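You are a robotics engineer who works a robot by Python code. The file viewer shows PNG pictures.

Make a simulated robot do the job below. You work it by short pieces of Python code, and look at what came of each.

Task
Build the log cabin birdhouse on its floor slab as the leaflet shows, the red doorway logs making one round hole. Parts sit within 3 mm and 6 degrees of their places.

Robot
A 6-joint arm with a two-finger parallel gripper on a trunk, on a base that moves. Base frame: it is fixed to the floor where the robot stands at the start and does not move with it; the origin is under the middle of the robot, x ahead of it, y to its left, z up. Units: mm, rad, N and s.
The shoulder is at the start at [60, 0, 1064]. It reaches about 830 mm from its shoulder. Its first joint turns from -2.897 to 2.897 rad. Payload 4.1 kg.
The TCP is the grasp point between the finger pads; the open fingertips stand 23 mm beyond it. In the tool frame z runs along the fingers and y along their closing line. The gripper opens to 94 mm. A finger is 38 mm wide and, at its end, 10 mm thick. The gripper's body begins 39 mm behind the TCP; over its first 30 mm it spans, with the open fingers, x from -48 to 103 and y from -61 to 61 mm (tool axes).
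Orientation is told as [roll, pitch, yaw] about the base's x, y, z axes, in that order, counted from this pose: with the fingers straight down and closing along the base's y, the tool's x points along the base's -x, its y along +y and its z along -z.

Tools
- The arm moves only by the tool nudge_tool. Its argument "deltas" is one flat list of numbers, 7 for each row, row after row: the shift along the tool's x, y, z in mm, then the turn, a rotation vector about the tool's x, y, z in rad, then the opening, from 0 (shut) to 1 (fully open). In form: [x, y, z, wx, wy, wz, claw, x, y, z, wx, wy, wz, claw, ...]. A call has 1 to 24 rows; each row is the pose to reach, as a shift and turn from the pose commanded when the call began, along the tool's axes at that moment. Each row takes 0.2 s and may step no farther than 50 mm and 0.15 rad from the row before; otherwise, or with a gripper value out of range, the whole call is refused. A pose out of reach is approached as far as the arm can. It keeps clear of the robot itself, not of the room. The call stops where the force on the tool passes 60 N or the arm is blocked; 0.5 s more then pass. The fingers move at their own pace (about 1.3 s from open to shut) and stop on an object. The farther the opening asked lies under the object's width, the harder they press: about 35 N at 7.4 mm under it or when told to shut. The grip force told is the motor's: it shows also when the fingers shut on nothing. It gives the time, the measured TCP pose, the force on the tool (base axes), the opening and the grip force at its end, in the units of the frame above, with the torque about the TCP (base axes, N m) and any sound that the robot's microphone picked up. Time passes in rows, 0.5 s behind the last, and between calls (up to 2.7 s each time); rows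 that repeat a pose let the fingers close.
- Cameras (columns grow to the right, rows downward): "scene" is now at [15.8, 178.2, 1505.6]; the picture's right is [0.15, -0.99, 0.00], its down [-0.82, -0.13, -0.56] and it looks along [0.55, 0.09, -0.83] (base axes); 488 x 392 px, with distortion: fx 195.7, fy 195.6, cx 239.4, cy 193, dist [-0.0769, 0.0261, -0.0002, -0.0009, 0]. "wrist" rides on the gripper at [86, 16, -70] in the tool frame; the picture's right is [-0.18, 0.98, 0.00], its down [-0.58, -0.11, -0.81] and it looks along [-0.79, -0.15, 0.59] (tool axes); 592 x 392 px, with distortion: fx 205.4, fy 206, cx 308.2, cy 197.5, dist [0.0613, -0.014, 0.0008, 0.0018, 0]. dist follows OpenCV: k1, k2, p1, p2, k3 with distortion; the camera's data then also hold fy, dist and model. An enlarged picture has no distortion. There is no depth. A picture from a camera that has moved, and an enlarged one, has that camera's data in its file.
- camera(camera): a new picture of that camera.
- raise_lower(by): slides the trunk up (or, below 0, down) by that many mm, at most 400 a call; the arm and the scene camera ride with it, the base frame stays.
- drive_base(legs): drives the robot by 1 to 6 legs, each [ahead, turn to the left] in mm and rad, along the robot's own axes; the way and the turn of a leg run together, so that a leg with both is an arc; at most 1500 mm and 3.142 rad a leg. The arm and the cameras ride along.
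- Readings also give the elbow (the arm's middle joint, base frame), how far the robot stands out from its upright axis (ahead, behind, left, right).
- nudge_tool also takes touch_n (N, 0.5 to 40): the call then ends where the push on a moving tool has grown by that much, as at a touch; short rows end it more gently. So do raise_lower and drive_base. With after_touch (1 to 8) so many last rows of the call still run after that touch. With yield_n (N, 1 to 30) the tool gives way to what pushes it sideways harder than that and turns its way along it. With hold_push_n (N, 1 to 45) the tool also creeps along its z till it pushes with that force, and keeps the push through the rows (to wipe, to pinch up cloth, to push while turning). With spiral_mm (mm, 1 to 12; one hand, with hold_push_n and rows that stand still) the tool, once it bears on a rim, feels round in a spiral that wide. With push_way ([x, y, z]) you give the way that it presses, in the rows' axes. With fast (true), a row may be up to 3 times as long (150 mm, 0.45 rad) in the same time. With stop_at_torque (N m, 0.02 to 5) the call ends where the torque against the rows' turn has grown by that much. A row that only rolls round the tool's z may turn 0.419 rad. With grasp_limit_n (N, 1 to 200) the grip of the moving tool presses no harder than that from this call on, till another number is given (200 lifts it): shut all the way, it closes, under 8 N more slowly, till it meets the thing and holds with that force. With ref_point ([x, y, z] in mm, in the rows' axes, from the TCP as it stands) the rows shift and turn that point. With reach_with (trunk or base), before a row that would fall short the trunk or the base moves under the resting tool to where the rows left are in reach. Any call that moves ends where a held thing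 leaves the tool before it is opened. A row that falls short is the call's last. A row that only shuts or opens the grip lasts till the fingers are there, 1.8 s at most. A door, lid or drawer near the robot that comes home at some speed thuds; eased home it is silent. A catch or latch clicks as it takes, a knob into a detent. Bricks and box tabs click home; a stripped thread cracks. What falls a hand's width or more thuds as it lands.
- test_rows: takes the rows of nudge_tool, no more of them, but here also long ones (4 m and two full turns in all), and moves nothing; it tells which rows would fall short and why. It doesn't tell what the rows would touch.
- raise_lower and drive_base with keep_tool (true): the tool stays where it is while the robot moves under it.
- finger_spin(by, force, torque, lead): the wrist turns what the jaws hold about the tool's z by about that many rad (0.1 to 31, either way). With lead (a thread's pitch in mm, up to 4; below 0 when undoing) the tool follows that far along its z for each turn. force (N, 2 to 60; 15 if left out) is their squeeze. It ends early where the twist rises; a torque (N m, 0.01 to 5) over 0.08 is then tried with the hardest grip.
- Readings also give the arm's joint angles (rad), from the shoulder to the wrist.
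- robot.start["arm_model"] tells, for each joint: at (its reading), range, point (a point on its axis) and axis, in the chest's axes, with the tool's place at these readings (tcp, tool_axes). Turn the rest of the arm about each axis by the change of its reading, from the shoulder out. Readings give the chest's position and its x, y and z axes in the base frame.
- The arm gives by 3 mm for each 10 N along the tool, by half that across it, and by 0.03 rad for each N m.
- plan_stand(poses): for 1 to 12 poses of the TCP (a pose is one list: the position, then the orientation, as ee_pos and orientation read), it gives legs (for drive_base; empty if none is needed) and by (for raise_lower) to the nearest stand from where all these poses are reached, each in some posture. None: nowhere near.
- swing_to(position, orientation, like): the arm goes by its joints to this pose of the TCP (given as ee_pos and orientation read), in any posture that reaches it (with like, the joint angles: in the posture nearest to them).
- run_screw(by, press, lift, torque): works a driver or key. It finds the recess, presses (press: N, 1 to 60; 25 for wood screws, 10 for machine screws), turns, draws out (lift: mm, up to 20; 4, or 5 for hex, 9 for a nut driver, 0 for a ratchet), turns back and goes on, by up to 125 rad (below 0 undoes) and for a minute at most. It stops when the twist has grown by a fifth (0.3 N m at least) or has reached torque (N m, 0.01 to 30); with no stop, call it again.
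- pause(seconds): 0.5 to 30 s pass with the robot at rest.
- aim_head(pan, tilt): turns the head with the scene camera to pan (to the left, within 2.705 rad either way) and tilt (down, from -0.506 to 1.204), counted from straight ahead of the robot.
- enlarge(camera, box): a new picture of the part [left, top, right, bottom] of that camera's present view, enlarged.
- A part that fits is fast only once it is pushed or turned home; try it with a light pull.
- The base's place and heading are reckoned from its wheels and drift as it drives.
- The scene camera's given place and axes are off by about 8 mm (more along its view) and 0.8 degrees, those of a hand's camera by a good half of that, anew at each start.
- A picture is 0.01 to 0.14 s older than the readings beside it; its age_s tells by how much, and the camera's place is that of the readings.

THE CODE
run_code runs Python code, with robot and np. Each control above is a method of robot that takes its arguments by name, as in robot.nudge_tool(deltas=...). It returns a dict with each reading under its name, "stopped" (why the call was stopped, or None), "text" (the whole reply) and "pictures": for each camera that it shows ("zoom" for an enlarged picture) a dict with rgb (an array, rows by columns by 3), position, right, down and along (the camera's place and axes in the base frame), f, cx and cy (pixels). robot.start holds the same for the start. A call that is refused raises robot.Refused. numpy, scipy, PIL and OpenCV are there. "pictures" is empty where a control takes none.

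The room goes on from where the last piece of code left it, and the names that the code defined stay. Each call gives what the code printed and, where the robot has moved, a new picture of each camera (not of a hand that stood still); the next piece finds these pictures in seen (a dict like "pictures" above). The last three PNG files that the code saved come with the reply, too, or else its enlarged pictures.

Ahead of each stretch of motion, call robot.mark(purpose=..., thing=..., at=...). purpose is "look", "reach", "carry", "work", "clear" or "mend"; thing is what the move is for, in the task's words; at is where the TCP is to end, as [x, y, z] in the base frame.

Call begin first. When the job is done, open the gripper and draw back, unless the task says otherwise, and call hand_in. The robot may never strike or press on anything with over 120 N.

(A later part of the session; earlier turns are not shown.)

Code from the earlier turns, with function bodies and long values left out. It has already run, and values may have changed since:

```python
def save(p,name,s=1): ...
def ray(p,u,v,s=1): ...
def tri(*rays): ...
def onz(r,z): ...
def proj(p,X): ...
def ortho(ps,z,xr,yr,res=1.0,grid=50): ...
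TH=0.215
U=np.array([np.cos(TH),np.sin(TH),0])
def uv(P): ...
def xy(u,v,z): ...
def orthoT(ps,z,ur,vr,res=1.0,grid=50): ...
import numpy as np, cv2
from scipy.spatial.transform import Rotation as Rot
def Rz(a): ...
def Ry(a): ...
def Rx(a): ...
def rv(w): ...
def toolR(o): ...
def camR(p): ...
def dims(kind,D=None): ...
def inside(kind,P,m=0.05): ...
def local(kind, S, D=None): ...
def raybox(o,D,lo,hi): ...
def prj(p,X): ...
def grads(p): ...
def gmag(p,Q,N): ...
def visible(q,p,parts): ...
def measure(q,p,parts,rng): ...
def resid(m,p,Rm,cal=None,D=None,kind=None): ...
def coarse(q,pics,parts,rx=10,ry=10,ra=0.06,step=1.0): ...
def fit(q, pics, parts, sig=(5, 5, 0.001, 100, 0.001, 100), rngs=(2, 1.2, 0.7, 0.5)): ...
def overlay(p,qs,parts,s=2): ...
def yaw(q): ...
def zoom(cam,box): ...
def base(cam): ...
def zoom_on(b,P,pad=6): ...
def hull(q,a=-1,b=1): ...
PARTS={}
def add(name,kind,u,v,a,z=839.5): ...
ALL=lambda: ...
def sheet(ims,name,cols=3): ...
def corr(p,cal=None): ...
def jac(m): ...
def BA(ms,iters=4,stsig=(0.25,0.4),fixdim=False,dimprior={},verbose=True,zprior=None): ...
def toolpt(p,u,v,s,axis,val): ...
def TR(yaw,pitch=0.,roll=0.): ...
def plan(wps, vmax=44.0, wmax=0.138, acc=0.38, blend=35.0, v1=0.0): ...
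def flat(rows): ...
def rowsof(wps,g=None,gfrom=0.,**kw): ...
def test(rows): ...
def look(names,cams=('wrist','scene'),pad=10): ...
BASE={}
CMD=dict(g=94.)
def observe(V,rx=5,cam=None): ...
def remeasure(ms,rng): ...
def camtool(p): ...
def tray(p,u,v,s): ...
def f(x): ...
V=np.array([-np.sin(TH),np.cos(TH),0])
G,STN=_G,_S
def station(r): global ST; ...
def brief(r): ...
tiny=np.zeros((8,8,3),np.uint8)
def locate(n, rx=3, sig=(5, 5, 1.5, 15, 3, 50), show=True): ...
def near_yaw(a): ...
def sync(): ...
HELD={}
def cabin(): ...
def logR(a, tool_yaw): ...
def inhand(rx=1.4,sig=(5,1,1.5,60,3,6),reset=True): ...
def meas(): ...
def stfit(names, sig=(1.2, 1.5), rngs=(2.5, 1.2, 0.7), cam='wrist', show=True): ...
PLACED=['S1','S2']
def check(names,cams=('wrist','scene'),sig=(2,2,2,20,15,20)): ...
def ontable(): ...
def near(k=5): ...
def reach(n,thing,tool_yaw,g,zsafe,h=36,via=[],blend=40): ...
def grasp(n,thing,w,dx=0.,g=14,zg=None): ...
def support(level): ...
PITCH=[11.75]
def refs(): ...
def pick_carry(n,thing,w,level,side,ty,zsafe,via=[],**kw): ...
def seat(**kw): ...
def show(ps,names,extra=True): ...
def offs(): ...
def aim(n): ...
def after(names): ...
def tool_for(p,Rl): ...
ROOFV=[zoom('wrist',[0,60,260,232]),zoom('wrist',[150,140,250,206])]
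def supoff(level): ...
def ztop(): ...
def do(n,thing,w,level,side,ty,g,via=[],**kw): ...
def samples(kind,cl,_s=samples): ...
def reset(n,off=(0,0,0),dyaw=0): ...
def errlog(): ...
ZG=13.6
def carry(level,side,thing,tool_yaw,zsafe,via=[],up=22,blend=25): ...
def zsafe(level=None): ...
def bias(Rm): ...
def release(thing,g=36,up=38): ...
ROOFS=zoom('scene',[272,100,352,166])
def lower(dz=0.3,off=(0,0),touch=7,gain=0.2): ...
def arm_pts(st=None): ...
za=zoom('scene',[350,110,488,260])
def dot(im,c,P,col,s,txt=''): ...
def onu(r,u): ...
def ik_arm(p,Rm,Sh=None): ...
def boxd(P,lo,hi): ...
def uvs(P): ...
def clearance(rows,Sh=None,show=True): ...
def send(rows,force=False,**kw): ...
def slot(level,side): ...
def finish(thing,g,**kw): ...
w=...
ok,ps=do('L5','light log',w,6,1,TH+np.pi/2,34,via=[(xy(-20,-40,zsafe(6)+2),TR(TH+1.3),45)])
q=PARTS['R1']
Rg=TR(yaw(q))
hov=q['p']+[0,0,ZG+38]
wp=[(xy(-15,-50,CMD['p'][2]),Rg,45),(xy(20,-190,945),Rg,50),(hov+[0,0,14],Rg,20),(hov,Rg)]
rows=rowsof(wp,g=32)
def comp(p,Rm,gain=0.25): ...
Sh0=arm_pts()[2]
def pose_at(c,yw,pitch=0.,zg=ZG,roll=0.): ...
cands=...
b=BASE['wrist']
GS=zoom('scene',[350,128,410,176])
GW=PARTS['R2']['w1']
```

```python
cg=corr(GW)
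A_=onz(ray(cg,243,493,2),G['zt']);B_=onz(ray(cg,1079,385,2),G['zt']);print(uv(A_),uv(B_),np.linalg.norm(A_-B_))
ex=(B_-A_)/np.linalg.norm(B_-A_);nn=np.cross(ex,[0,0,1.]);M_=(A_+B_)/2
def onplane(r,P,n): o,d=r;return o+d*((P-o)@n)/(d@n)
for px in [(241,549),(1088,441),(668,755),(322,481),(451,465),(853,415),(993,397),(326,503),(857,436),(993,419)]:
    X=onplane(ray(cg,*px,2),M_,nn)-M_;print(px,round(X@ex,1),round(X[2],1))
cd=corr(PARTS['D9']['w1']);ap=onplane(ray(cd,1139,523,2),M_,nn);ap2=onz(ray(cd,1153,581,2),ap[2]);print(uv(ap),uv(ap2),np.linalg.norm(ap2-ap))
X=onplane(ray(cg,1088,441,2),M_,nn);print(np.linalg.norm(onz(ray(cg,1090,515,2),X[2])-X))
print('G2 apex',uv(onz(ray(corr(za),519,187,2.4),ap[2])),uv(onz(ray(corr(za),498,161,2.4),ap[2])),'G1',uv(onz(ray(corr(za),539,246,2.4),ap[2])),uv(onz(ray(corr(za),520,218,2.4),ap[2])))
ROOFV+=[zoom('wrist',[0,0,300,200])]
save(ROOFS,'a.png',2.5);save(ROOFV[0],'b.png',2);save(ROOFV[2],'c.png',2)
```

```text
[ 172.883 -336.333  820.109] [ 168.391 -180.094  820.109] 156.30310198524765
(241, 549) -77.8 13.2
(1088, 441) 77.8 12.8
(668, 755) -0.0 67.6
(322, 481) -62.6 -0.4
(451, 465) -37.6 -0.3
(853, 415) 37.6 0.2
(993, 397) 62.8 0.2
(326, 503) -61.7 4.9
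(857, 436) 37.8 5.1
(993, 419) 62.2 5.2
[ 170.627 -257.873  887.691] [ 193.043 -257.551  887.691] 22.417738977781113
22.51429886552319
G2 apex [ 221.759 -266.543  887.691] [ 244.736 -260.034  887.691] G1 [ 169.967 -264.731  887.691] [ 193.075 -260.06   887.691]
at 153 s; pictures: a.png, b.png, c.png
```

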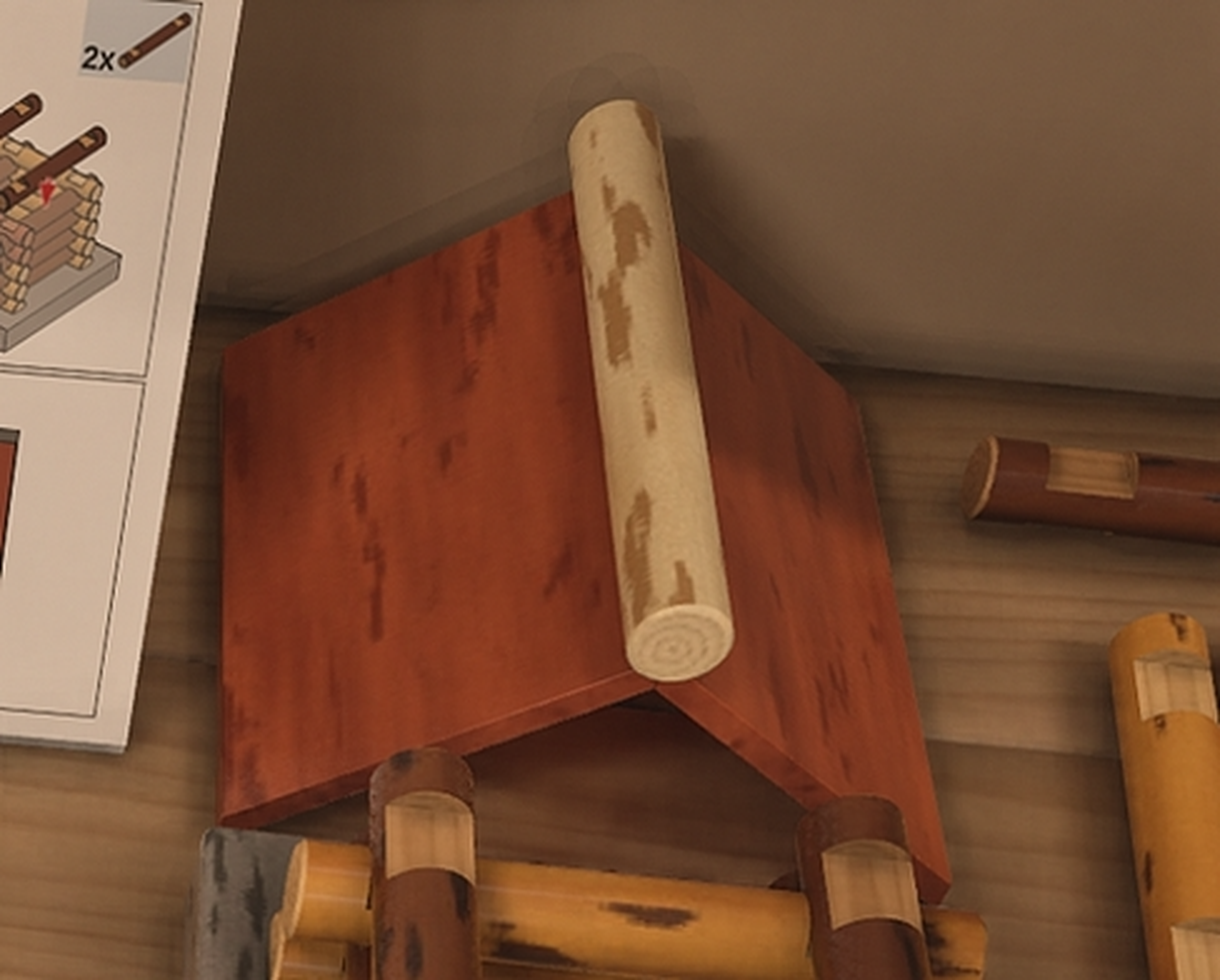

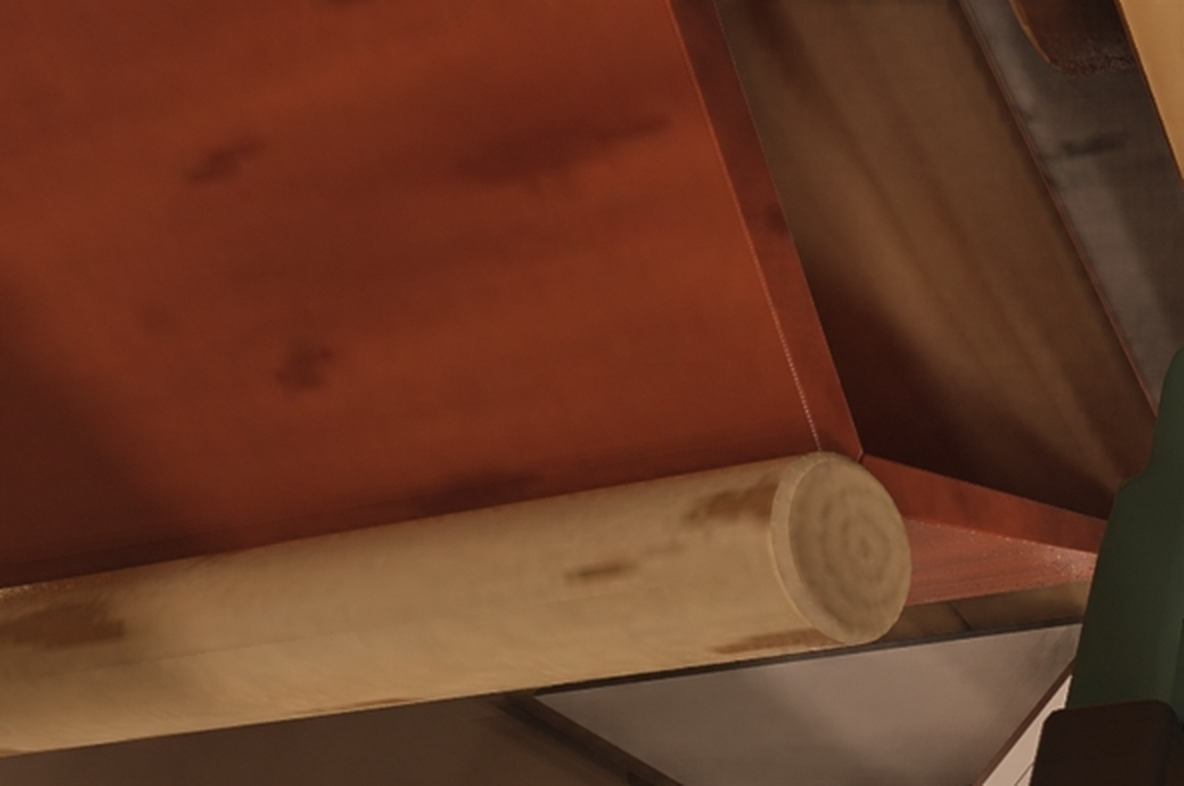

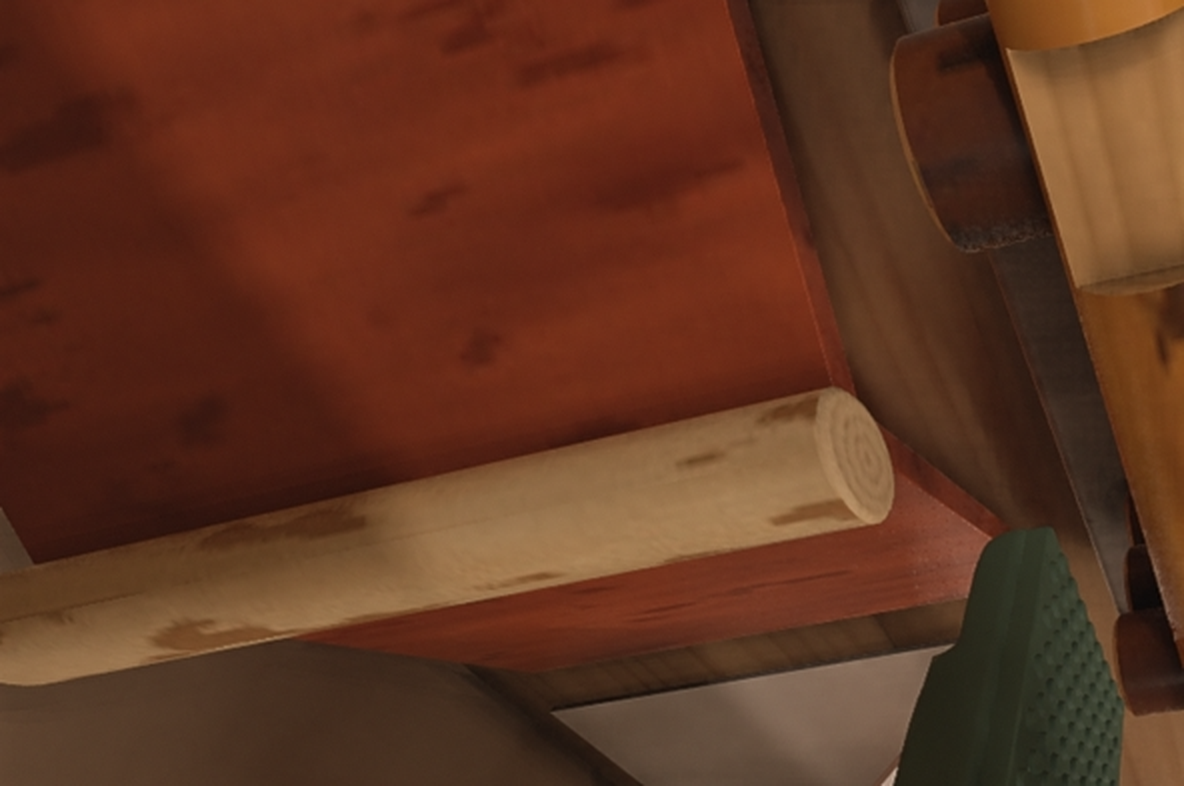

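```python
def addbox(name,p,a,boxes): PARTS[name]=dict(name=name,kind='G',p=p,R=Rz(a),boxes=boxes)
GB=[([-x,-11.6,0],[x,11.6,13+(78-x)*0.7]) for x in(78,68,58,48,38,28,18,8)]
addbox('G1',xy(182,-258,G['zt']),TH+np.pi/2+0.029,GB);addbox('G2',xy(233,-260,G['zt']),TH+np.pi/2+0.0,GB)
q=PARTS['R1'];Rg=TR(yaw(q));hov=q['p']+[0,0,ZG+36]
wp=[(xy(-15,-45,CMD['p'][2]),Rg,45),(xy(-12,-175,935),Rg,45),(xy(45,-250,893),Rg,30),(hov-bias(Rg),Rg)]
rows=rowsof(wp,g=32);print(clearance(rows)[:,0].round(0));print(uvs(np.array([x[0] for x in rows])).round(0).T)
robot.mark(purpose='reach',thing='red doorway log',at=[float(x) for x in q['p']+[0,0,ZG]])
r=send(rows);w,ms=aim('R1');errlog();w2,_=locate('R2',0)
show([m['p'] for m in ms],['R1','R2'])
```

```text
clear shelf 30 wall 224 bracket 59 leaflet 999  reach 428..548
[44. 34. 30. 30. 33. 36. 35. 37. 45. 41. 40.]
[[  55.   33.    2.  -13.  -13.  -10.    4.   26.   54.   80.   91.]
 [   4.  -12.  -38.  -76. -117. -157. -194. -225. -250. -256. -258.]
 [ 973.  973.  971.  964.  952.  939.  924.  907.  892.  884.  881.]]
t 155.7 uvz [  90.6 -259.5  881.3] rpy [ 0.005 -0.     1.801] err [-0.  -1.9 -0. ] [-1.  5. -0.] raw-cam [-0.3 -0.3  0.9] F [0.1, 0.4, 0.6] grip 31.9 0.0 chest 914.3 stop None
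stop fit wrist [ 0.3  0.7  0.   0.2 -0.1  0.6] 411 0.08 0.19
R1 seen at [  91.4 -259.1  831.9] shift [-0.  -0.1  0.2] dyaw 0 roll 4 (181, 188, 0.07)
true err [-0.7 -1.4  0.5] [-1.  5. -1.]
R2 seen at [ 135.  -267.1  831.7] shift [-0.1  0.1 -0.1] dyaw 1 roll 0 (60, 60, 0.04)
at 156 s; pictures: scene, wrist, a.png
```

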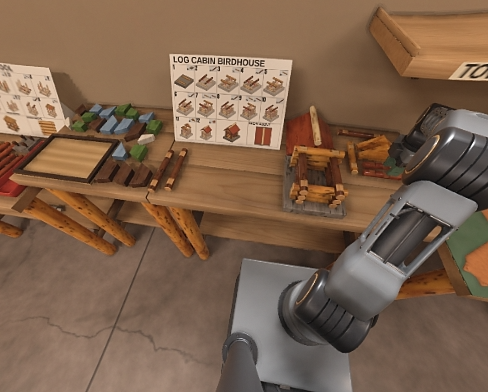

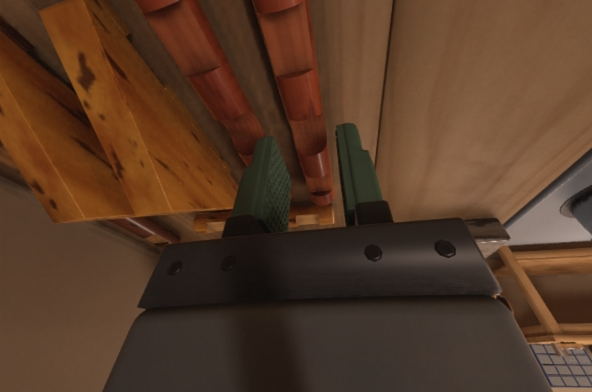

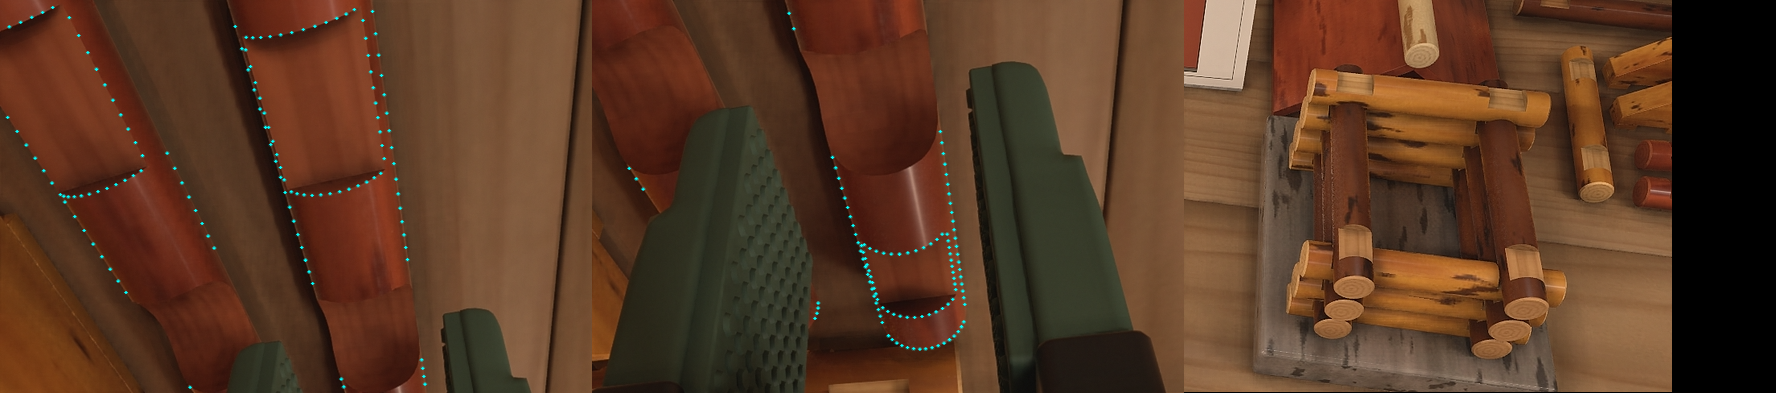

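```python
GV=[zoom('wrist',[0,0,300,235])]
def carry(level,side,thing,tool_yaw,zsafe,via=[],up=22,blend=25):
    p,a=slot(level,side);Rl=logR(a,tool_yaw);pt,Rm=tool_for(p,Rl);HELD['slot']=(level,side,tool_yaw);pc=pt-bias(Rm)
    s=CMD['p'].copy();s[2]=OPT.pop('lift',zsafe);e=pc.copy();e[2]=max(zsafe,pt[2]+up+10)
    rows=rowsof([(s,CMD['R'],blend)]+via+[(e,Rm,blend),(pc+[0,0,up],Rm)],acc=0.26)
    robot.mark(purpose='carry',thing=thing,at=[float(x) for x in pt]);r=send(rows);sync();return r
OPT={'lift':886}
Rg=TR(TH+1.585);zs_=850.5+5*11.9+11.7+42
def zsafe(level=None): return zs_ if level==6 else (ztop() if level is None else max(ztop(),850+12*level))+42
ok,ps=do('R1','red doorway log',w,6,-1,TH+np.pi/2,32,via=[(xy(5,-250,915),Rg,40),(xy(-55,-195,zs_+3),Rg,35)])
show(ps[-1:],['R1'])
```

```text
t 157.9 uvz [  93.3 -259.8  845.4] rpy [0.002 0.001 1.802] err [ 2.7 -1.5 -0.1] [-1.  2. -0.] raw-cam [-0.  -0.4  0.1] F [-0.4, 0.4, 0.3] grip 22.9 17.0 chest 914.3 stop None
  >> mean force: [0.33, 0.23, -0.03]
in hand [-0.02 -0.18 13.01] [-25.   2.   2.] (113, 117, 0.06)
t 160.9 uvz [-63.8   7.1 956.8] rpy [0.004 0.002 1.797] err [ 3.  -0.9 -0.1] [-4.  3. -6.] raw-cam [-0.8  0.5  1.2] F [-0.5, 0.8, 1.0] grip 22.9 16.7 chest 914.3 stop None
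stop fit wrist [ 1.2  1.4  1.4  1.   0.5 -0.9] 398 0.09 0.27
in hand [ 0.09 -0.12 15.58] [-35.   3.   2.] (119, 122, 0.08)
log - place: u,v,z [ 1.24  1.71 19.51] yaw -5.5 pitch -6.3 roll 39 | true err [1.8 0.5 0.1] [-5.  2. -5.]
t 162.6 uvz [-64.2   8.4 939.1] rpy [0.003 0.002 1.801] err [1.7 0.1 1.3] [-5.  2. -4.] raw-cam [-0.2 -0.3 -1.2] F [-0.4, 0.3, 0.4] grip 22.9 16.9 chest 914.3 stop None
stop fit wrist [ 0.7 -1.7  0.9  0.   1.3 -1.6] 346 0.12 0.35
in hand [ 0.05 -0.14 15.66] [-35.   3.   2.] (123, 136, 0.08)
log - place: u,v,z [ 0.88  0.96 -0.32] yaw -1.4 pitch -5.0 roll 37 | true err [ 0.9 -0.4 -0.6] [-5.  2. -2.]
t 164.4 uvz [-64.    7.1 975.8] rpy [0.    0.002 1.8  ] err [ 2.3 -1.1  0.1] [-4. -0. -4.] raw-cam [-2.4  2.2  0.5] F [-0.4, 0.3, -0.5] grip 31.8 0.0 chest 914.3 stop None
stop fit wrist [ 2.3  0.2  1.2 -0.3  0.5  0.2] 159 0.11 0.48
stop fit scene [-0.   0.6  0.3  0.6  0.1  0.4] 446 0.11 0.29
D5 (5, 1) off [ 0.7  0.7 -0.4] yaw -5 pitch 1 roll 0 (206, 215, 0.18)
D6 (5, -1) off [-0.   0.8  0.3] yaw -6 pitch 1 roll 2 (196, 208, 0.08)
L5 (6, 1) off [0.3 0.7 0.5] yaw -7 pitch -6 roll 3 (270, 279, 0.1)
R1 (6, -1) off [ 0.3  1.4 -0.4] yaw -1 pitch 4 roll -3 (306, 333, 0.11)
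at 164 s; pictures: scene, wrist, a.png
```

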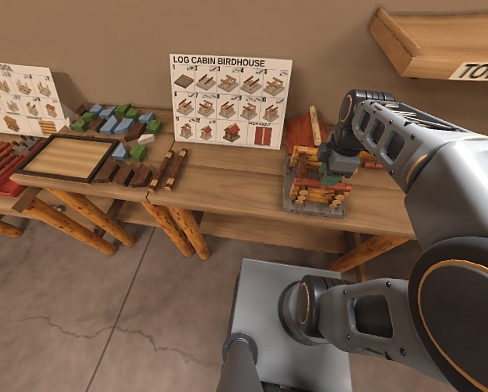

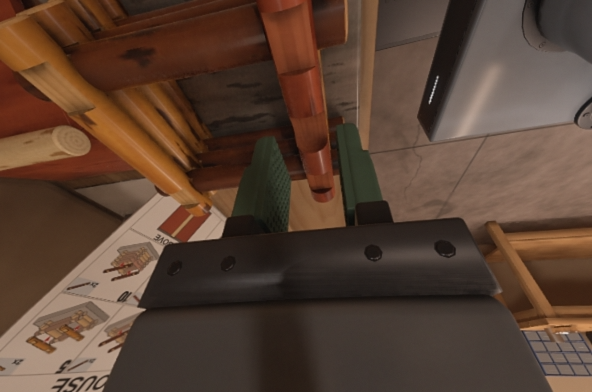

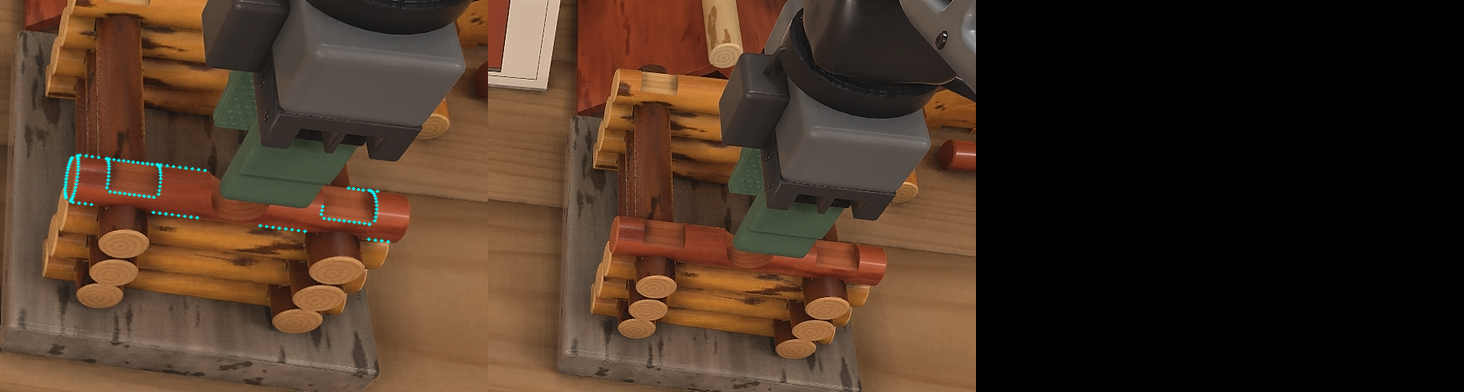

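```python
BW_=np.array([0.55,-0.15]);BD=np.array([-0.35,-0.35])
def zsafe(level=None): return (ztop() if level is None else max(ztop(),850+12*level))+42
def supoff(level):
    s=[q for q in support(level) if 'slot' in q]
    if not s: return np.zeros(2)
    m=np.mean([(uv(q['p'])-uv(slot(*q['slot'])[0]))[:2] for q in s],0);return np.sign(m)*np.maximum(0,np.abs(m)-0.6)
r=reach('D7','dark log',TH,36,zsafe()-5,h=36,via=[(xy(-45,170,zsafe()-3),TR(TH+1.0),60)]);w,ms=aim('D7');errlog();w2,_=locate('D8',0)
show([m['p'] for m in ms],['D7','D8'],False)
```

```text
t 167.7 uvz [ -3.8 480.  879.6] rpy [-0.004  0.005  0.23 ] err [ 1.2  0.8 -1.8] [-5.  3. -0.] raw-cam [ 1.7 -0.9  0.6] F [-0.1, 0.4, 0.2] grip 35.8 0.0 chest 914.3 stop None
stop fit wrist [-0.7  0.6  0.3 -0.9 -0.2  0. ] 287 0.15 0.24
D7 seen at [ -5.4 479.5 832.2] shift [-0.2  0.   0.4] dyaw -1 roll -2 (200, 208, 0.09)
true err [ 1.9 -0.3 -1.4] [-5.  3. -1.]
D8 seen at [-22.8 530.4 833.3] shift [-2.2 -0.6  1.5] dyaw 2 roll -1 (90, 90, 0.02)
at 168 s; pictures: scene, wrist, a.png
```

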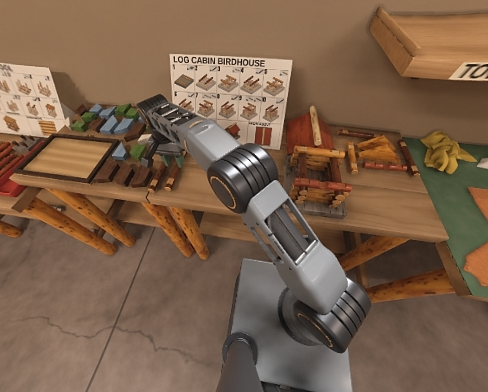

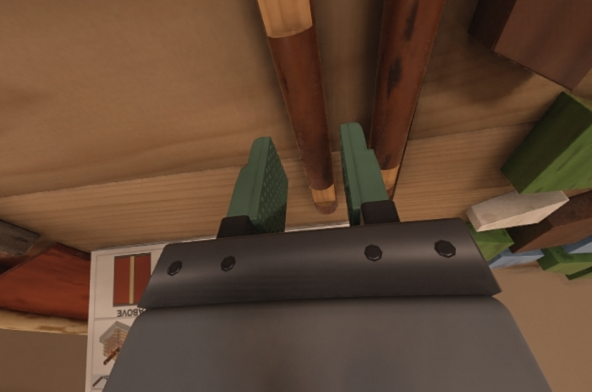

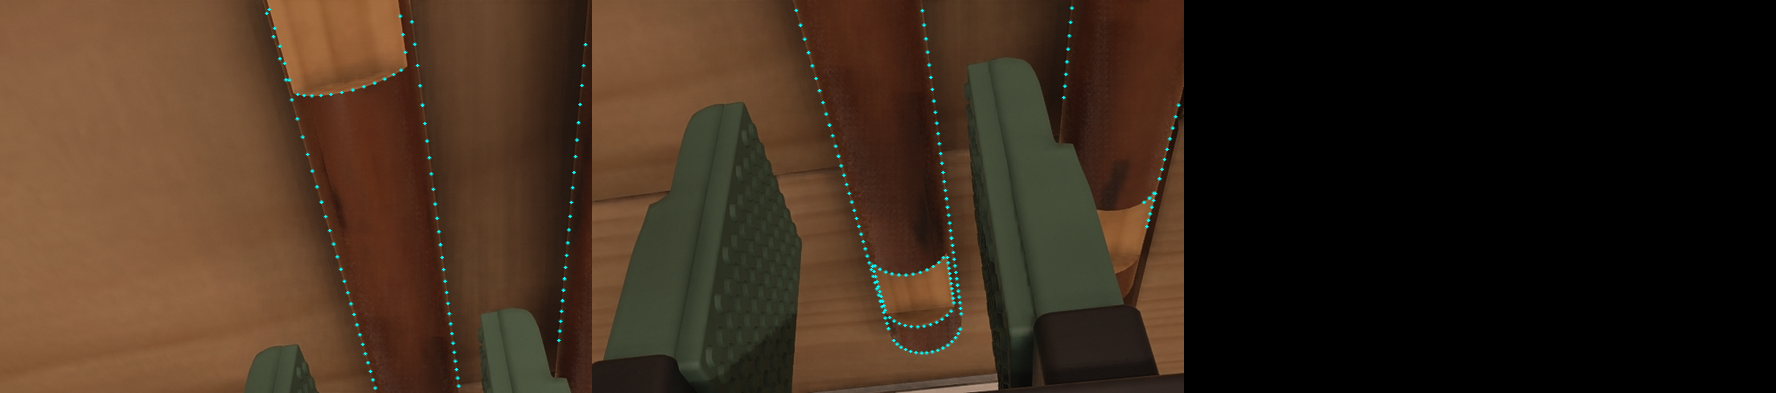

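```python
stfit(['S1','D8','L6','L1','R2','D9','D10'],cam='scene');VV=check(PLACED[2:],cams=('scene',))
GS=zoom('scene',[345,120,420,180]);ROOFS2=zoom('scene',[272,100,352,166])
bw=zoom('wrist',[400,0,592,160]);bs=zoom('scene',[105,150,170,200]);save(bw,'a.png',1.6);save(bs,'b.png',2)
save(zoom('scene',[278,135,358,220]),'c.png',2)
```

```text
stop fit scene [ 0.4 -0.2  0.1 -0.3 -0.3 -0.2] 876 0.12 0.31
D1 (1, 1) off [0.5 0.5 0.2] yaw 0 pitch 0 roll -5 (19, 21, 0.07)
D4 (1, -1) off [0.4 0.4 0. ] yaw 0 pitch 4 roll -8 (56, 57, 0.07)
L1 (2, -1) off [ 0.6 -0.7  0.2] yaw 1 pitch -3 roll 0 (34, 34, 0.12)
L2 (2, 1) off [-0.3  0.1  0.3] yaw 5 pitch 3 roll 4 (39, 61, 0.1)
D2 (3, 1) off [-0.4  0.4  0. ] yaw 8 pitch 1 roll 14 (29, 33, 0.08)
D3 (3, -1) off [-0.5  0.6  0.6] yaw 10 pitch 3 roll -4 (63, 68, 0.15)
L3 (4, -1) off [ 0.8 -0.6 -0.3] yaw -2 pitch 3 roll 5 (32, 36, 0.21)
L4 (4, 1) off [-0.9  0.1  1. ] yaw -6 pitch -7 roll 3 (57, 59, 0.17)
D5 (5, 1) off [ 0.9  0.4 -0.2] yaw -6 pitch -1 roll 0 (124, 133, 0.17)
D6 (5, -1) off [0.3 0.8 0.5] yaw -4 pitch -1 roll 3 (131, 141, 0.11)
L5 (6, 1) off [1.  0.5 0.2] yaw -4 pitch -2 roll 4 (178, 179, 0.11)
R1 (6, -1) off [ 0.5  1.1 -0.2] yaw -1 pitch 1 roll -2 (149, 151, 0.06)
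at 168 s; pictures: a.png, b.png, c.png
```

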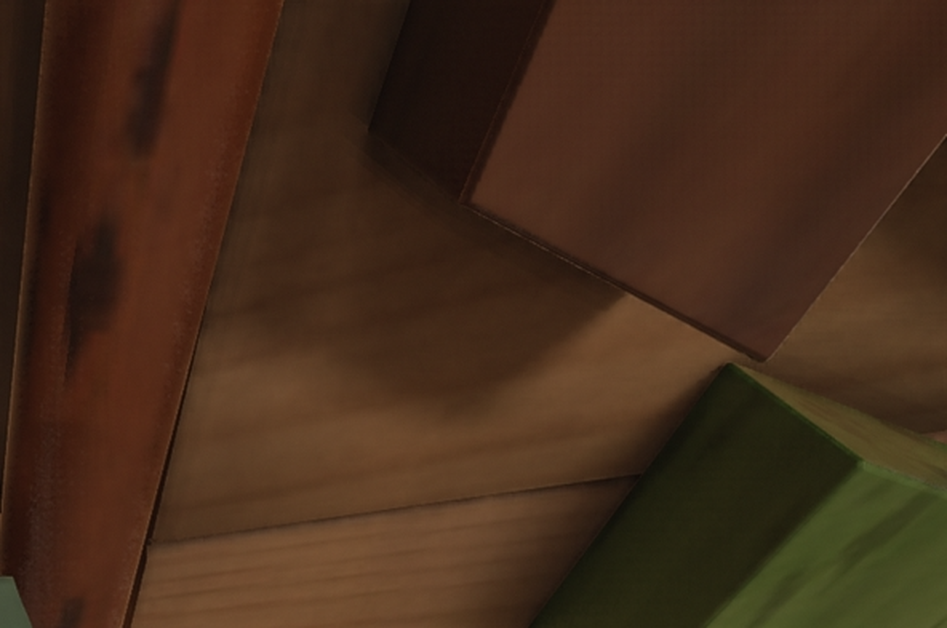

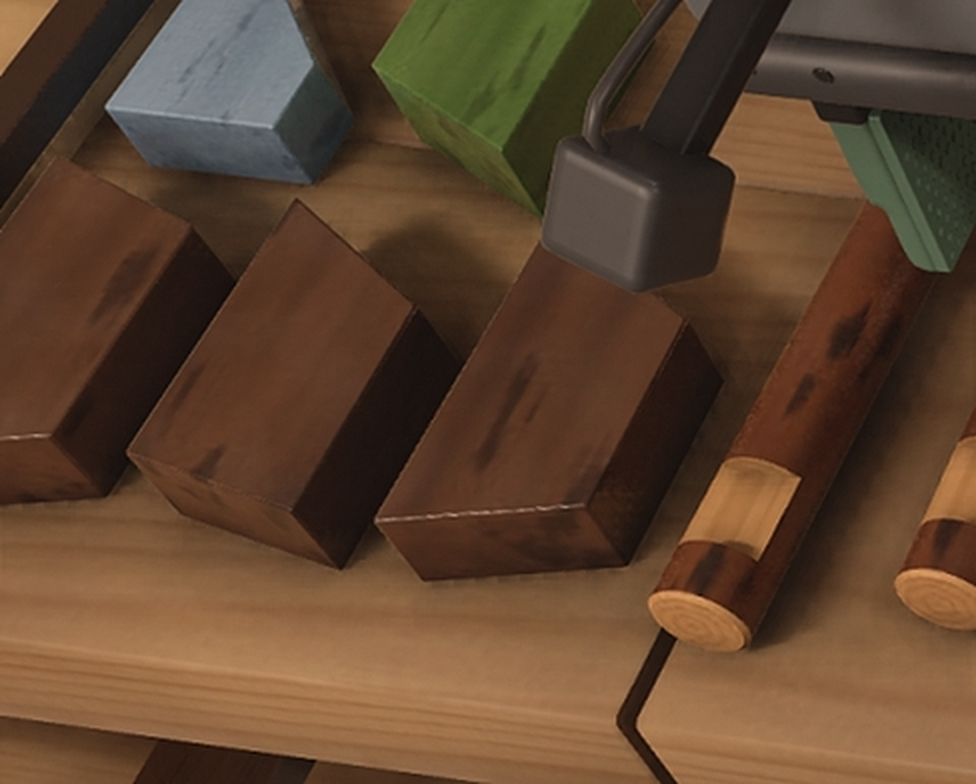

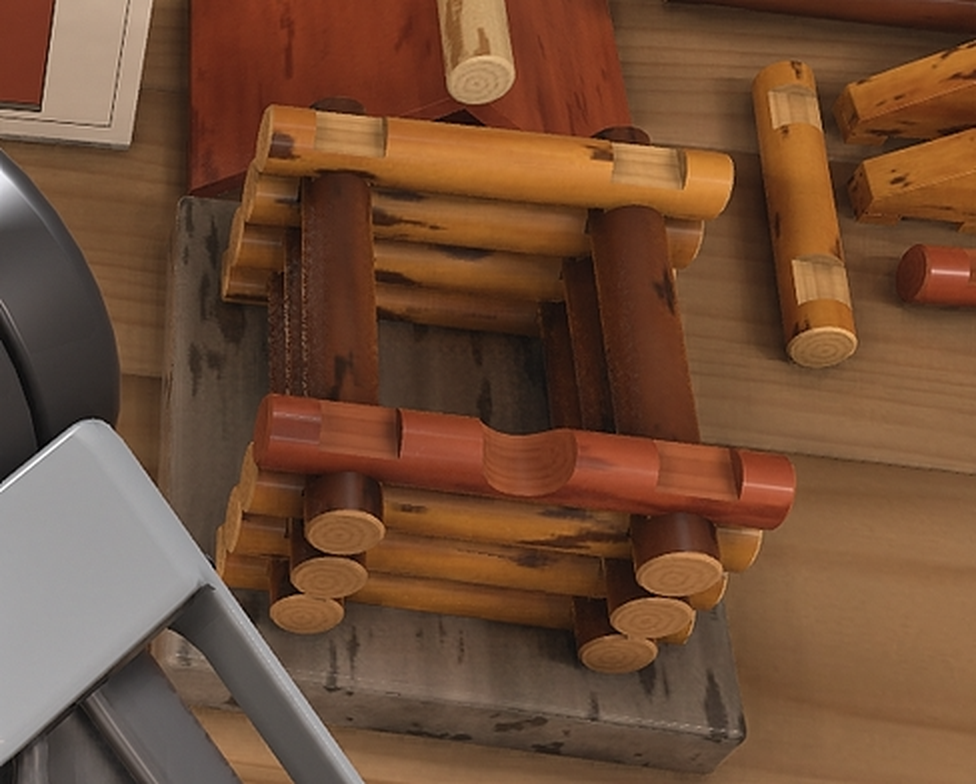

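```python
X,e=tri(ray(corr(bw),465,204,1.6),ray(corr(bs),686,318,2));print('block top corner',uv(X),e)
X,e=tri(ray(corr(bw),369,133,1.6),ray(corr(bs),723,378,2));print('block bottom corner',uv(X),e, uv(onz(ray(corr(bs),627,565,2),820)))
OPT['lift']=900
ok,ps=do('D7','dark log',w,7,1,TH,33,via=[(xy(-5,300,zsafe(7)+2),TR(TH+.015),70)])
show(ps[-1:],['D7'])
q=PARTS['D8'];Rg=TR(yaw(q));hov=q['p']+[0,0,ZG+33]-10*q['R'][:,0]
rows=rowsof([(xy(-10,200,CMD['p'][2]),Rg,60),(hov+[0,0,15]-25*V,Rg,25),(hov-bias(Rg),Rg)],g=33);clearance(rows);test(rows)
```

```text
block top corner [-36.511 563.961 844.332] [0.1, 0.1]
block bottom corner [-36.593 563.315 821.676] [0.0, 0.0] [-93.583 563.195 820.   ]
t 170.0 uvz [ -3.5 478.6 845.2] rpy [0.006 0.004 0.232] err [ 2.4 -0.9 -0.6] [4. 6. 2.] raw-cam [-0.1  0.2  1.2] F [-1.0, 0.5, 0.9] grip 22.4 16.9 chest 914.3 stop None
  >> mean force: [0.09, -0.01, -0.08]
in hand [ 0.79 -0.05 13.45] [-24.   1.   2.] (91, 91, 0.06)
t 173.5 uvz [  0.7  57.8 968.6] rpy [-0.002  0.003  0.231] err [ 2.  -0.6 -0.6] [-3.  3. -2.] raw-cam [ 0.1 -1.2  1.5] F [0.5, 0.6, -1.5] grip 22.4 17.1 chest 914.3 stop None
stop fit wrist [-0.9  0.3 -0.3 -0.4  0.3  0.3] 643 0.09 0.23
in hand [ 0.84 -0.04 13.29] [-39.   2.   3.] (91, 91, 0.05)
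log - place: u,v,z [ 1.37 -1.44 22.01] yaw -3.2 pitch -4.8 roll 36 | true err [ 1.7 -1.9 -0.1] [-3.  3. -2.]
t 175.2 uvz [ -1.2  58.  947.4] rpy [-0.001  0.003  0.23 ] err [-0.  -1.   0.1] [-2.  4. -5.] raw-cam [ 0.6 -0.4  0.8] F [-0.5, -0.2, 0.4] grip 22.4 16.7 chest 914.3 stop None
stop fit wrist [ 0.   0.3  0.1 -1.4  0.5 -0.9] 648 0.1 0.26
in hand [ 0.76 -0.08 13.44] [-33.   1.   3.] (83, 85, 0.05)
log - place: u,v,z [ 0.05 -0.32  0.52] yaw -3.2 pitch -3.5 roll 31 | true err [ 0.1 -1.   0.4] [-3.  3. -4.]
t 177.0 uvz [  1.9  57.7 985.6] rpy [-0.002  0.004  0.23 ] err [ 3.  -0.8  0.2] [-3.  5. -4.] raw-cam [-1.3 -0.   0.7] F [1.0, 0.6, 0.4] grip 33.4 0.1 chest 914.3 stop None
stop fit wrist [ 0.5 -1.2 -1.1 -0.9 -0.5 -0. ] 632 0.08 0.2
stop fit scene [-0.1  0.4  0.4  0.3 -0.   0.2] 235 0.13 0.31
D6 (5, -1) off [0.3 0.9 0.6] yaw -5 pitch 4 roll 1 (189, 194, 0.13)
L5 (6, 1) off [ 1.1 -0.1 -0.4] yaw 4 pitch 0 roll 6 (66, 66, 0.11)
R1 (6, -1) off [ 0.9  0.2 -0.9] yaw -3 pitch -7 roll -3 (240, 242, 0.14)
D7 (7, 1) off [ 0.8 -0.5 -0.8] yaw -3 pitch 4 roll 2 (326, 330, 0.12)
clear shelf 122 wall 317 bracket 338 leaflet 163  reach 447..642
every row is in reach
at 177 s; pictures: scene, wrist, a.png
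```

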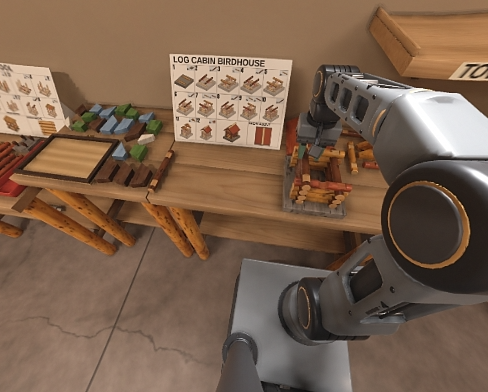

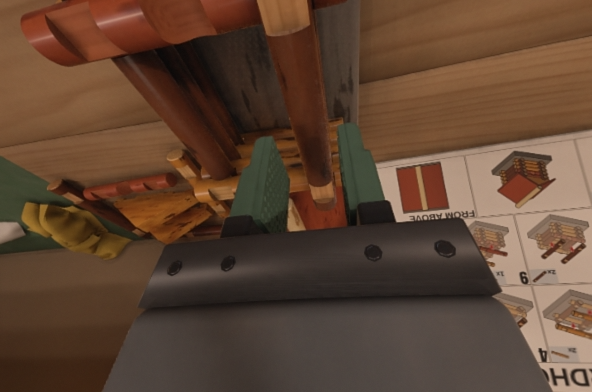

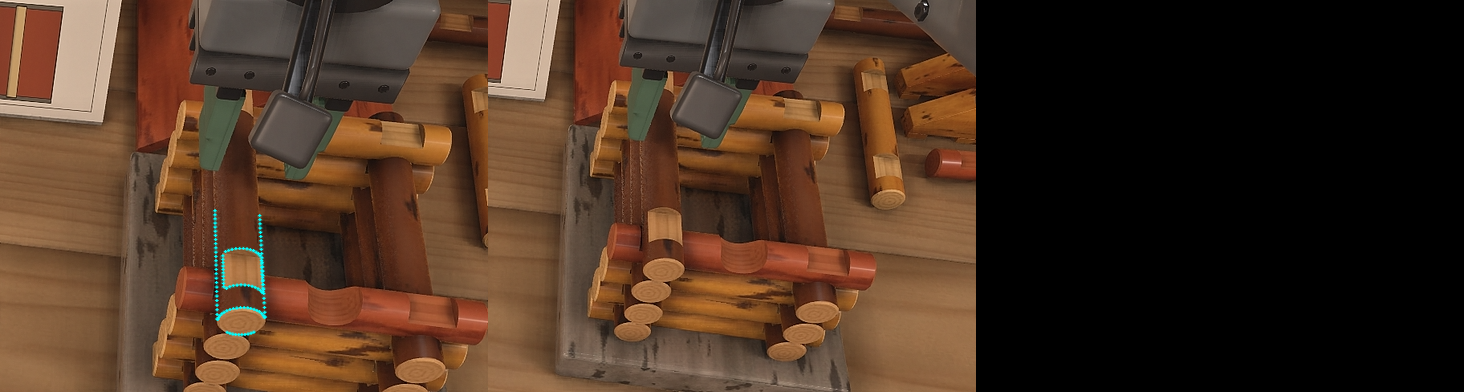

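```python
rows=[(p,Rm,31) for p,Rm,g in rows]
robot.mark(purpose='reach',thing='dark log',at=[float(x) for x in hov-[0,0,33]])
r=send(rows);w,ms=locate('D8',2);errlog()
show([m['p'] for m in ms],['D8'],False)
```

```text
clear shelf 122 wall 317 bracket 338 leaflet 163  reach 447..642
t 180.2 uvz [-29.  530.5 876.4] rpy [-0.002 -0.001  0.202] err [ 1.9 -0.6 -2. ] [-2. -2. -4.] raw-cam [1.  1.  0.2] F [0.5, 0.3, -0.1] grip 31.3 0.0 chest 914.3 stop None
D8 seen at [-20.1 531.  832.7] shift [ 0.4 -0.   0.9] dyaw 0 roll -2 (218, 228, 0.06)
true err [ 1.7 -1.  -2. ] [-2. -2. -4.]
at 180 s; pictures: scene, wrist, a.png
```

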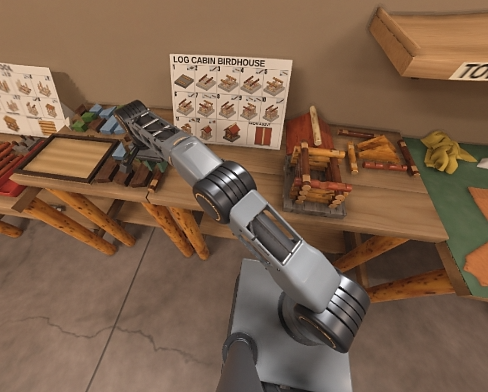

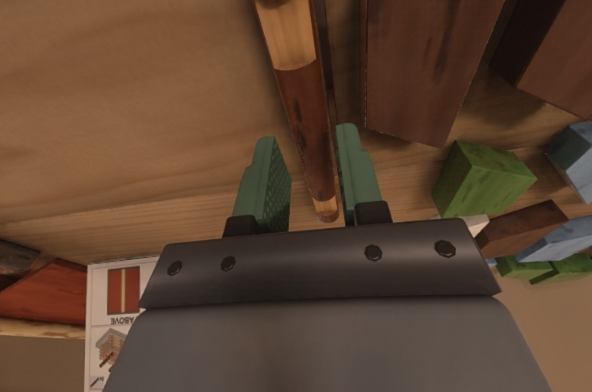

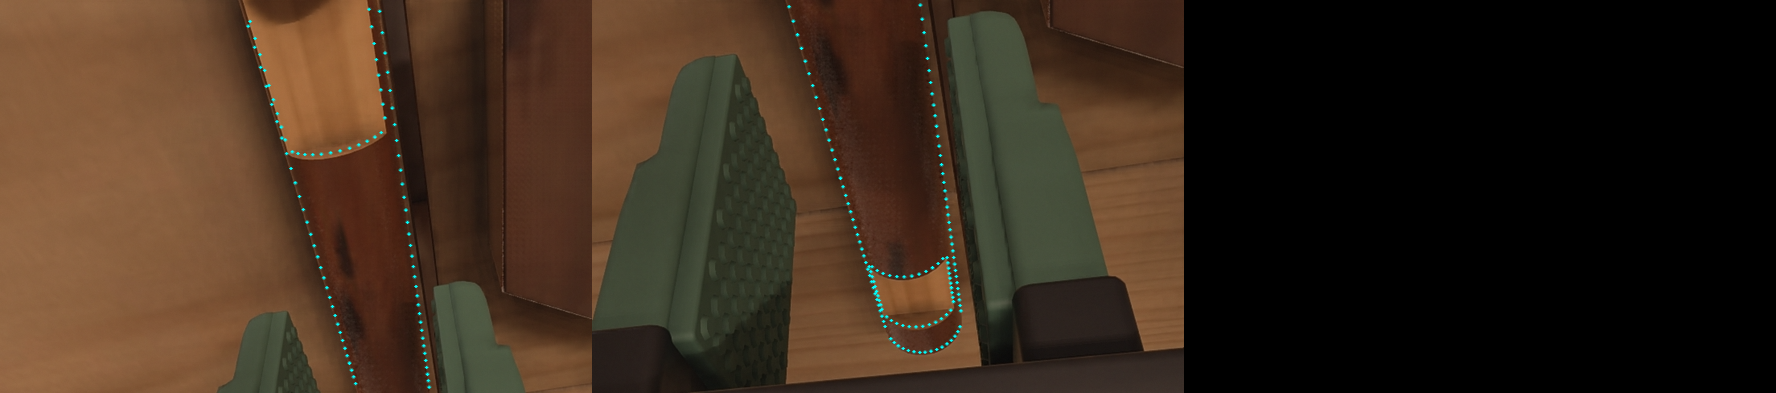

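```python
OPT['lift']=876
ok,ps=do('D8','dark log',w,7,-1,TH,33,via=[(xy(-22,420,930),TR(TH),45),(xy(-15,220,zsafe(7)+2),TR(TH+.015),60)],dx=-8)
show(ps[-1:],['D8'])
q=PARTS['L6'];Rg=TR(yaw(q));hov=q['p']+[0,0,ZG+33]
wp=[(xy(-12,-150,CMD['p'][2]-3),Rg,35),(xy(0,-160,915),Rg,40),(xy(90,-155,882),Rg,40),(hov-bias(Rg),Rg)]
rows=rowsof(wp,g=32);print(clearance(rows)[:,0].round(0));print(uvs(np.array([x[0] for x in rows])).round(0).T)
```

```text
clear shelf 376 wall 343 bracket 575 leaflet 145  reach 637..641
t 182.2 uvz [-25.9 531.6 847.1] rpy [-0.001 -0.002  0.203] err [2.3 0.6 0.8] [-1. -2. -3.] raw-cam [-0.8 -0.9 -1. ] F [0.5, 0.0, 0.2] grip 22.3 16.6 chest 914.3 stop None
  >> mean force: [-0.01, -0.27, -0.09]
in hand [-6.67 -0.09 14.45] [-31.   2.   3.] (99, 99, 0.09)
clear shelf 34 wall 322 bracket 237 leaflet 150  reach 432..638
t 186.3 uvz [ -8.  -41.5 970. ] rpy [0.004 0.003 0.229] err [-0.9 -0.4 -0.2] [ 3.  4. -5.] raw-cam [0.4 0.8 2.1] F [0.3, 0.1, -1.2] grip 22.3 17.1 chest 914.3 stop None
stop fit wrist [-0.1  0.2  0.4 -2.5 -0.8 -1.2] 504 0.09 0.28
in hand [-6.79 -0.06 14.65] [-35.   2.   2.] (93, 94, 0.05)
log - place: u,v,z [-0.54  0.03 21.69] yaw -4.0 pitch -2.5 roll 37 | true err [-0.4 -0.5 -0.1] [ 2.  2. -5.]
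t 188.1 uvz [ -6.9 -41.3 949.4] rpy [0.004 0.001 0.23 ] err [-0.2 -0.1  0.7] [ 3.  3. -4.] raw-cam [-0.6 -0.5  0.2] F [0.1, 0.6, -1.4] grip 22.3 17.6 chest 914.3 stop None
stop fit wrist [ 0.  -0.6  0.4 -0.6 -2.   0. ] 598 0.11 0.34
in hand [-6.75  0.24 14.65] [-21.   3.  -3.] (96, 104, 0.07)
log - place: u,v,z [-0.17  0.56  0.32] yaw 0.8 pitch -3.9 roll 23 | true err [-0.3 -0.2  0. ] [ 2.  3. -6.]
t 189.9 uvz [ -8.8 -41.8 986.5] rpy [0.003 0.002 0.229] err [-1.9 -1.  -0.2] [ 2.  4. -5.] raw-cam [-0.3  1.   2. ] F [0.4, 0.1, -0.4] grip 33.4 0.1 chest 914.3 stop None
stop fit wrist [ 0.8  1.1 -0.4 -0.6  0.5  0.2] 515 0.08 0.22
stop fit scene [ 0.2 -0.2  0.8  0.1 -0.2 -0.1] 46 0.12 0.43
L5 (6, 1) off [ 0.4  0.5 -0.1] yaw -5 pitch 2 roll 6 (160, 170, 0.11)
R1 (6, -1) off [ 0.5  0.5 -0.4] yaw -10 pitch -5 roll 0 (149, 151, 0.14)
D7 (7, 1) off [0.3 0.  0.1] yaw -1 pitch 0 roll 2 (418, 423, 0.1)
D8 (7, -1) off [-0.5  0.6 -0. ] yaw -3 pitch 2 roll 0 (306, 317, 0.11)
clear shelf 21 wall 155 bracket 114 leaflet 999  reach 442..568
[28. 21. 23. 24. 35. 39. 37. 27. 23. 22.]
[[  -7.   -9.  -11.   -8.    6.   41.   81.  121.  148.  160.]
 [ -53.  -80. -121. -152. -158. -158. -155. -153. -152. -151.]
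 [ 986.  986.  984.  960.  922.  900.  887.  880.  879.  878.]]
at 190 s; pictures: scene, wrist, a.png
```

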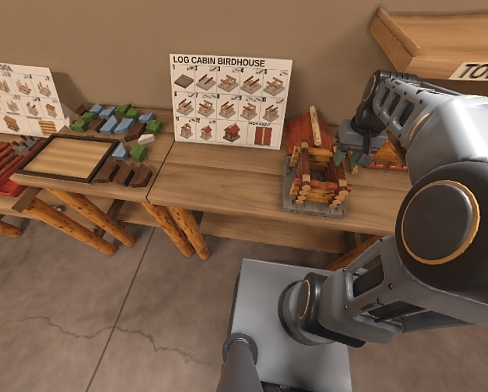

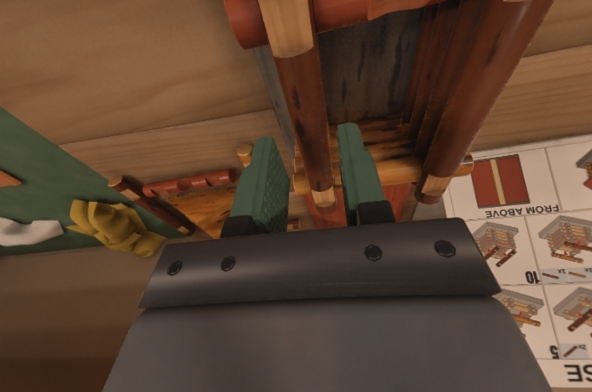

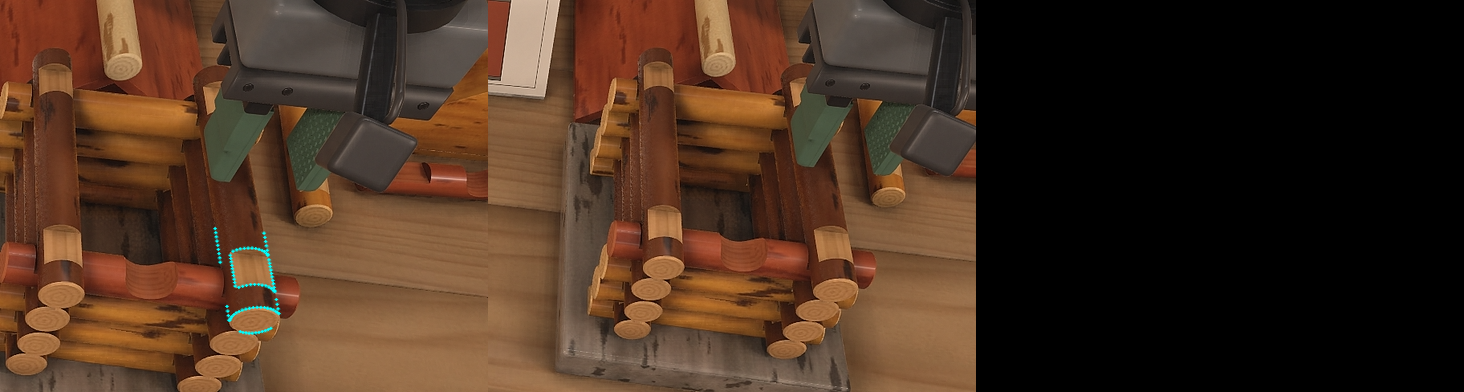

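```python
hov=q['p']+[0,0,ZG+32]-12*q['R'][:,0]
wp=[(xy(-22,-150,CMD['p'][2]-3),Rg,35),(xy(-8,-160,912),Rg,40),(xy(85,-153,880),Rg,40),(hov-bias(Rg),Rg)]
rows=rowsof(wp,g=31)
robot.mark(purpose='reach',thing='light log',at=[float(x) for x in hov-[0,0,32]])
r=send(rows);w,ms=aim('L6');errlog()
GV+=[zoom('wrist',[0,60,300,260])]
show([m['p'] for m in ms],['L6'])
```

```text
clear shelf 24 wall 167 bracket 118 leaflet 999  reach 439..557
t 192.3 uvz [ 146.8 -151.8  877.1] rpy [-0.002  0.001  0.17 ] err [-1.  -1.7 -0.2] [-2.  1.  0.] raw-cam [ 0.4 -0.3  2.1] F [0.7, -0.1, -0.7] grip 31.4 0.0 chest 914.3 stop None
stop fit wrist [-0.   0.8 -0.4  0.6 -0.1 -0.1] 569 0.08 0.19
L6 seen at [ 160.1 -151.3  832.2] shift [-0.3  0.1  0.5] dyaw 0 roll 8 (247, 249, 0.08)
true err [-1.3 -1.5  0.6] [-2.  2.  0.]
at 192 s; pictures: scene, wrist, a.png
```

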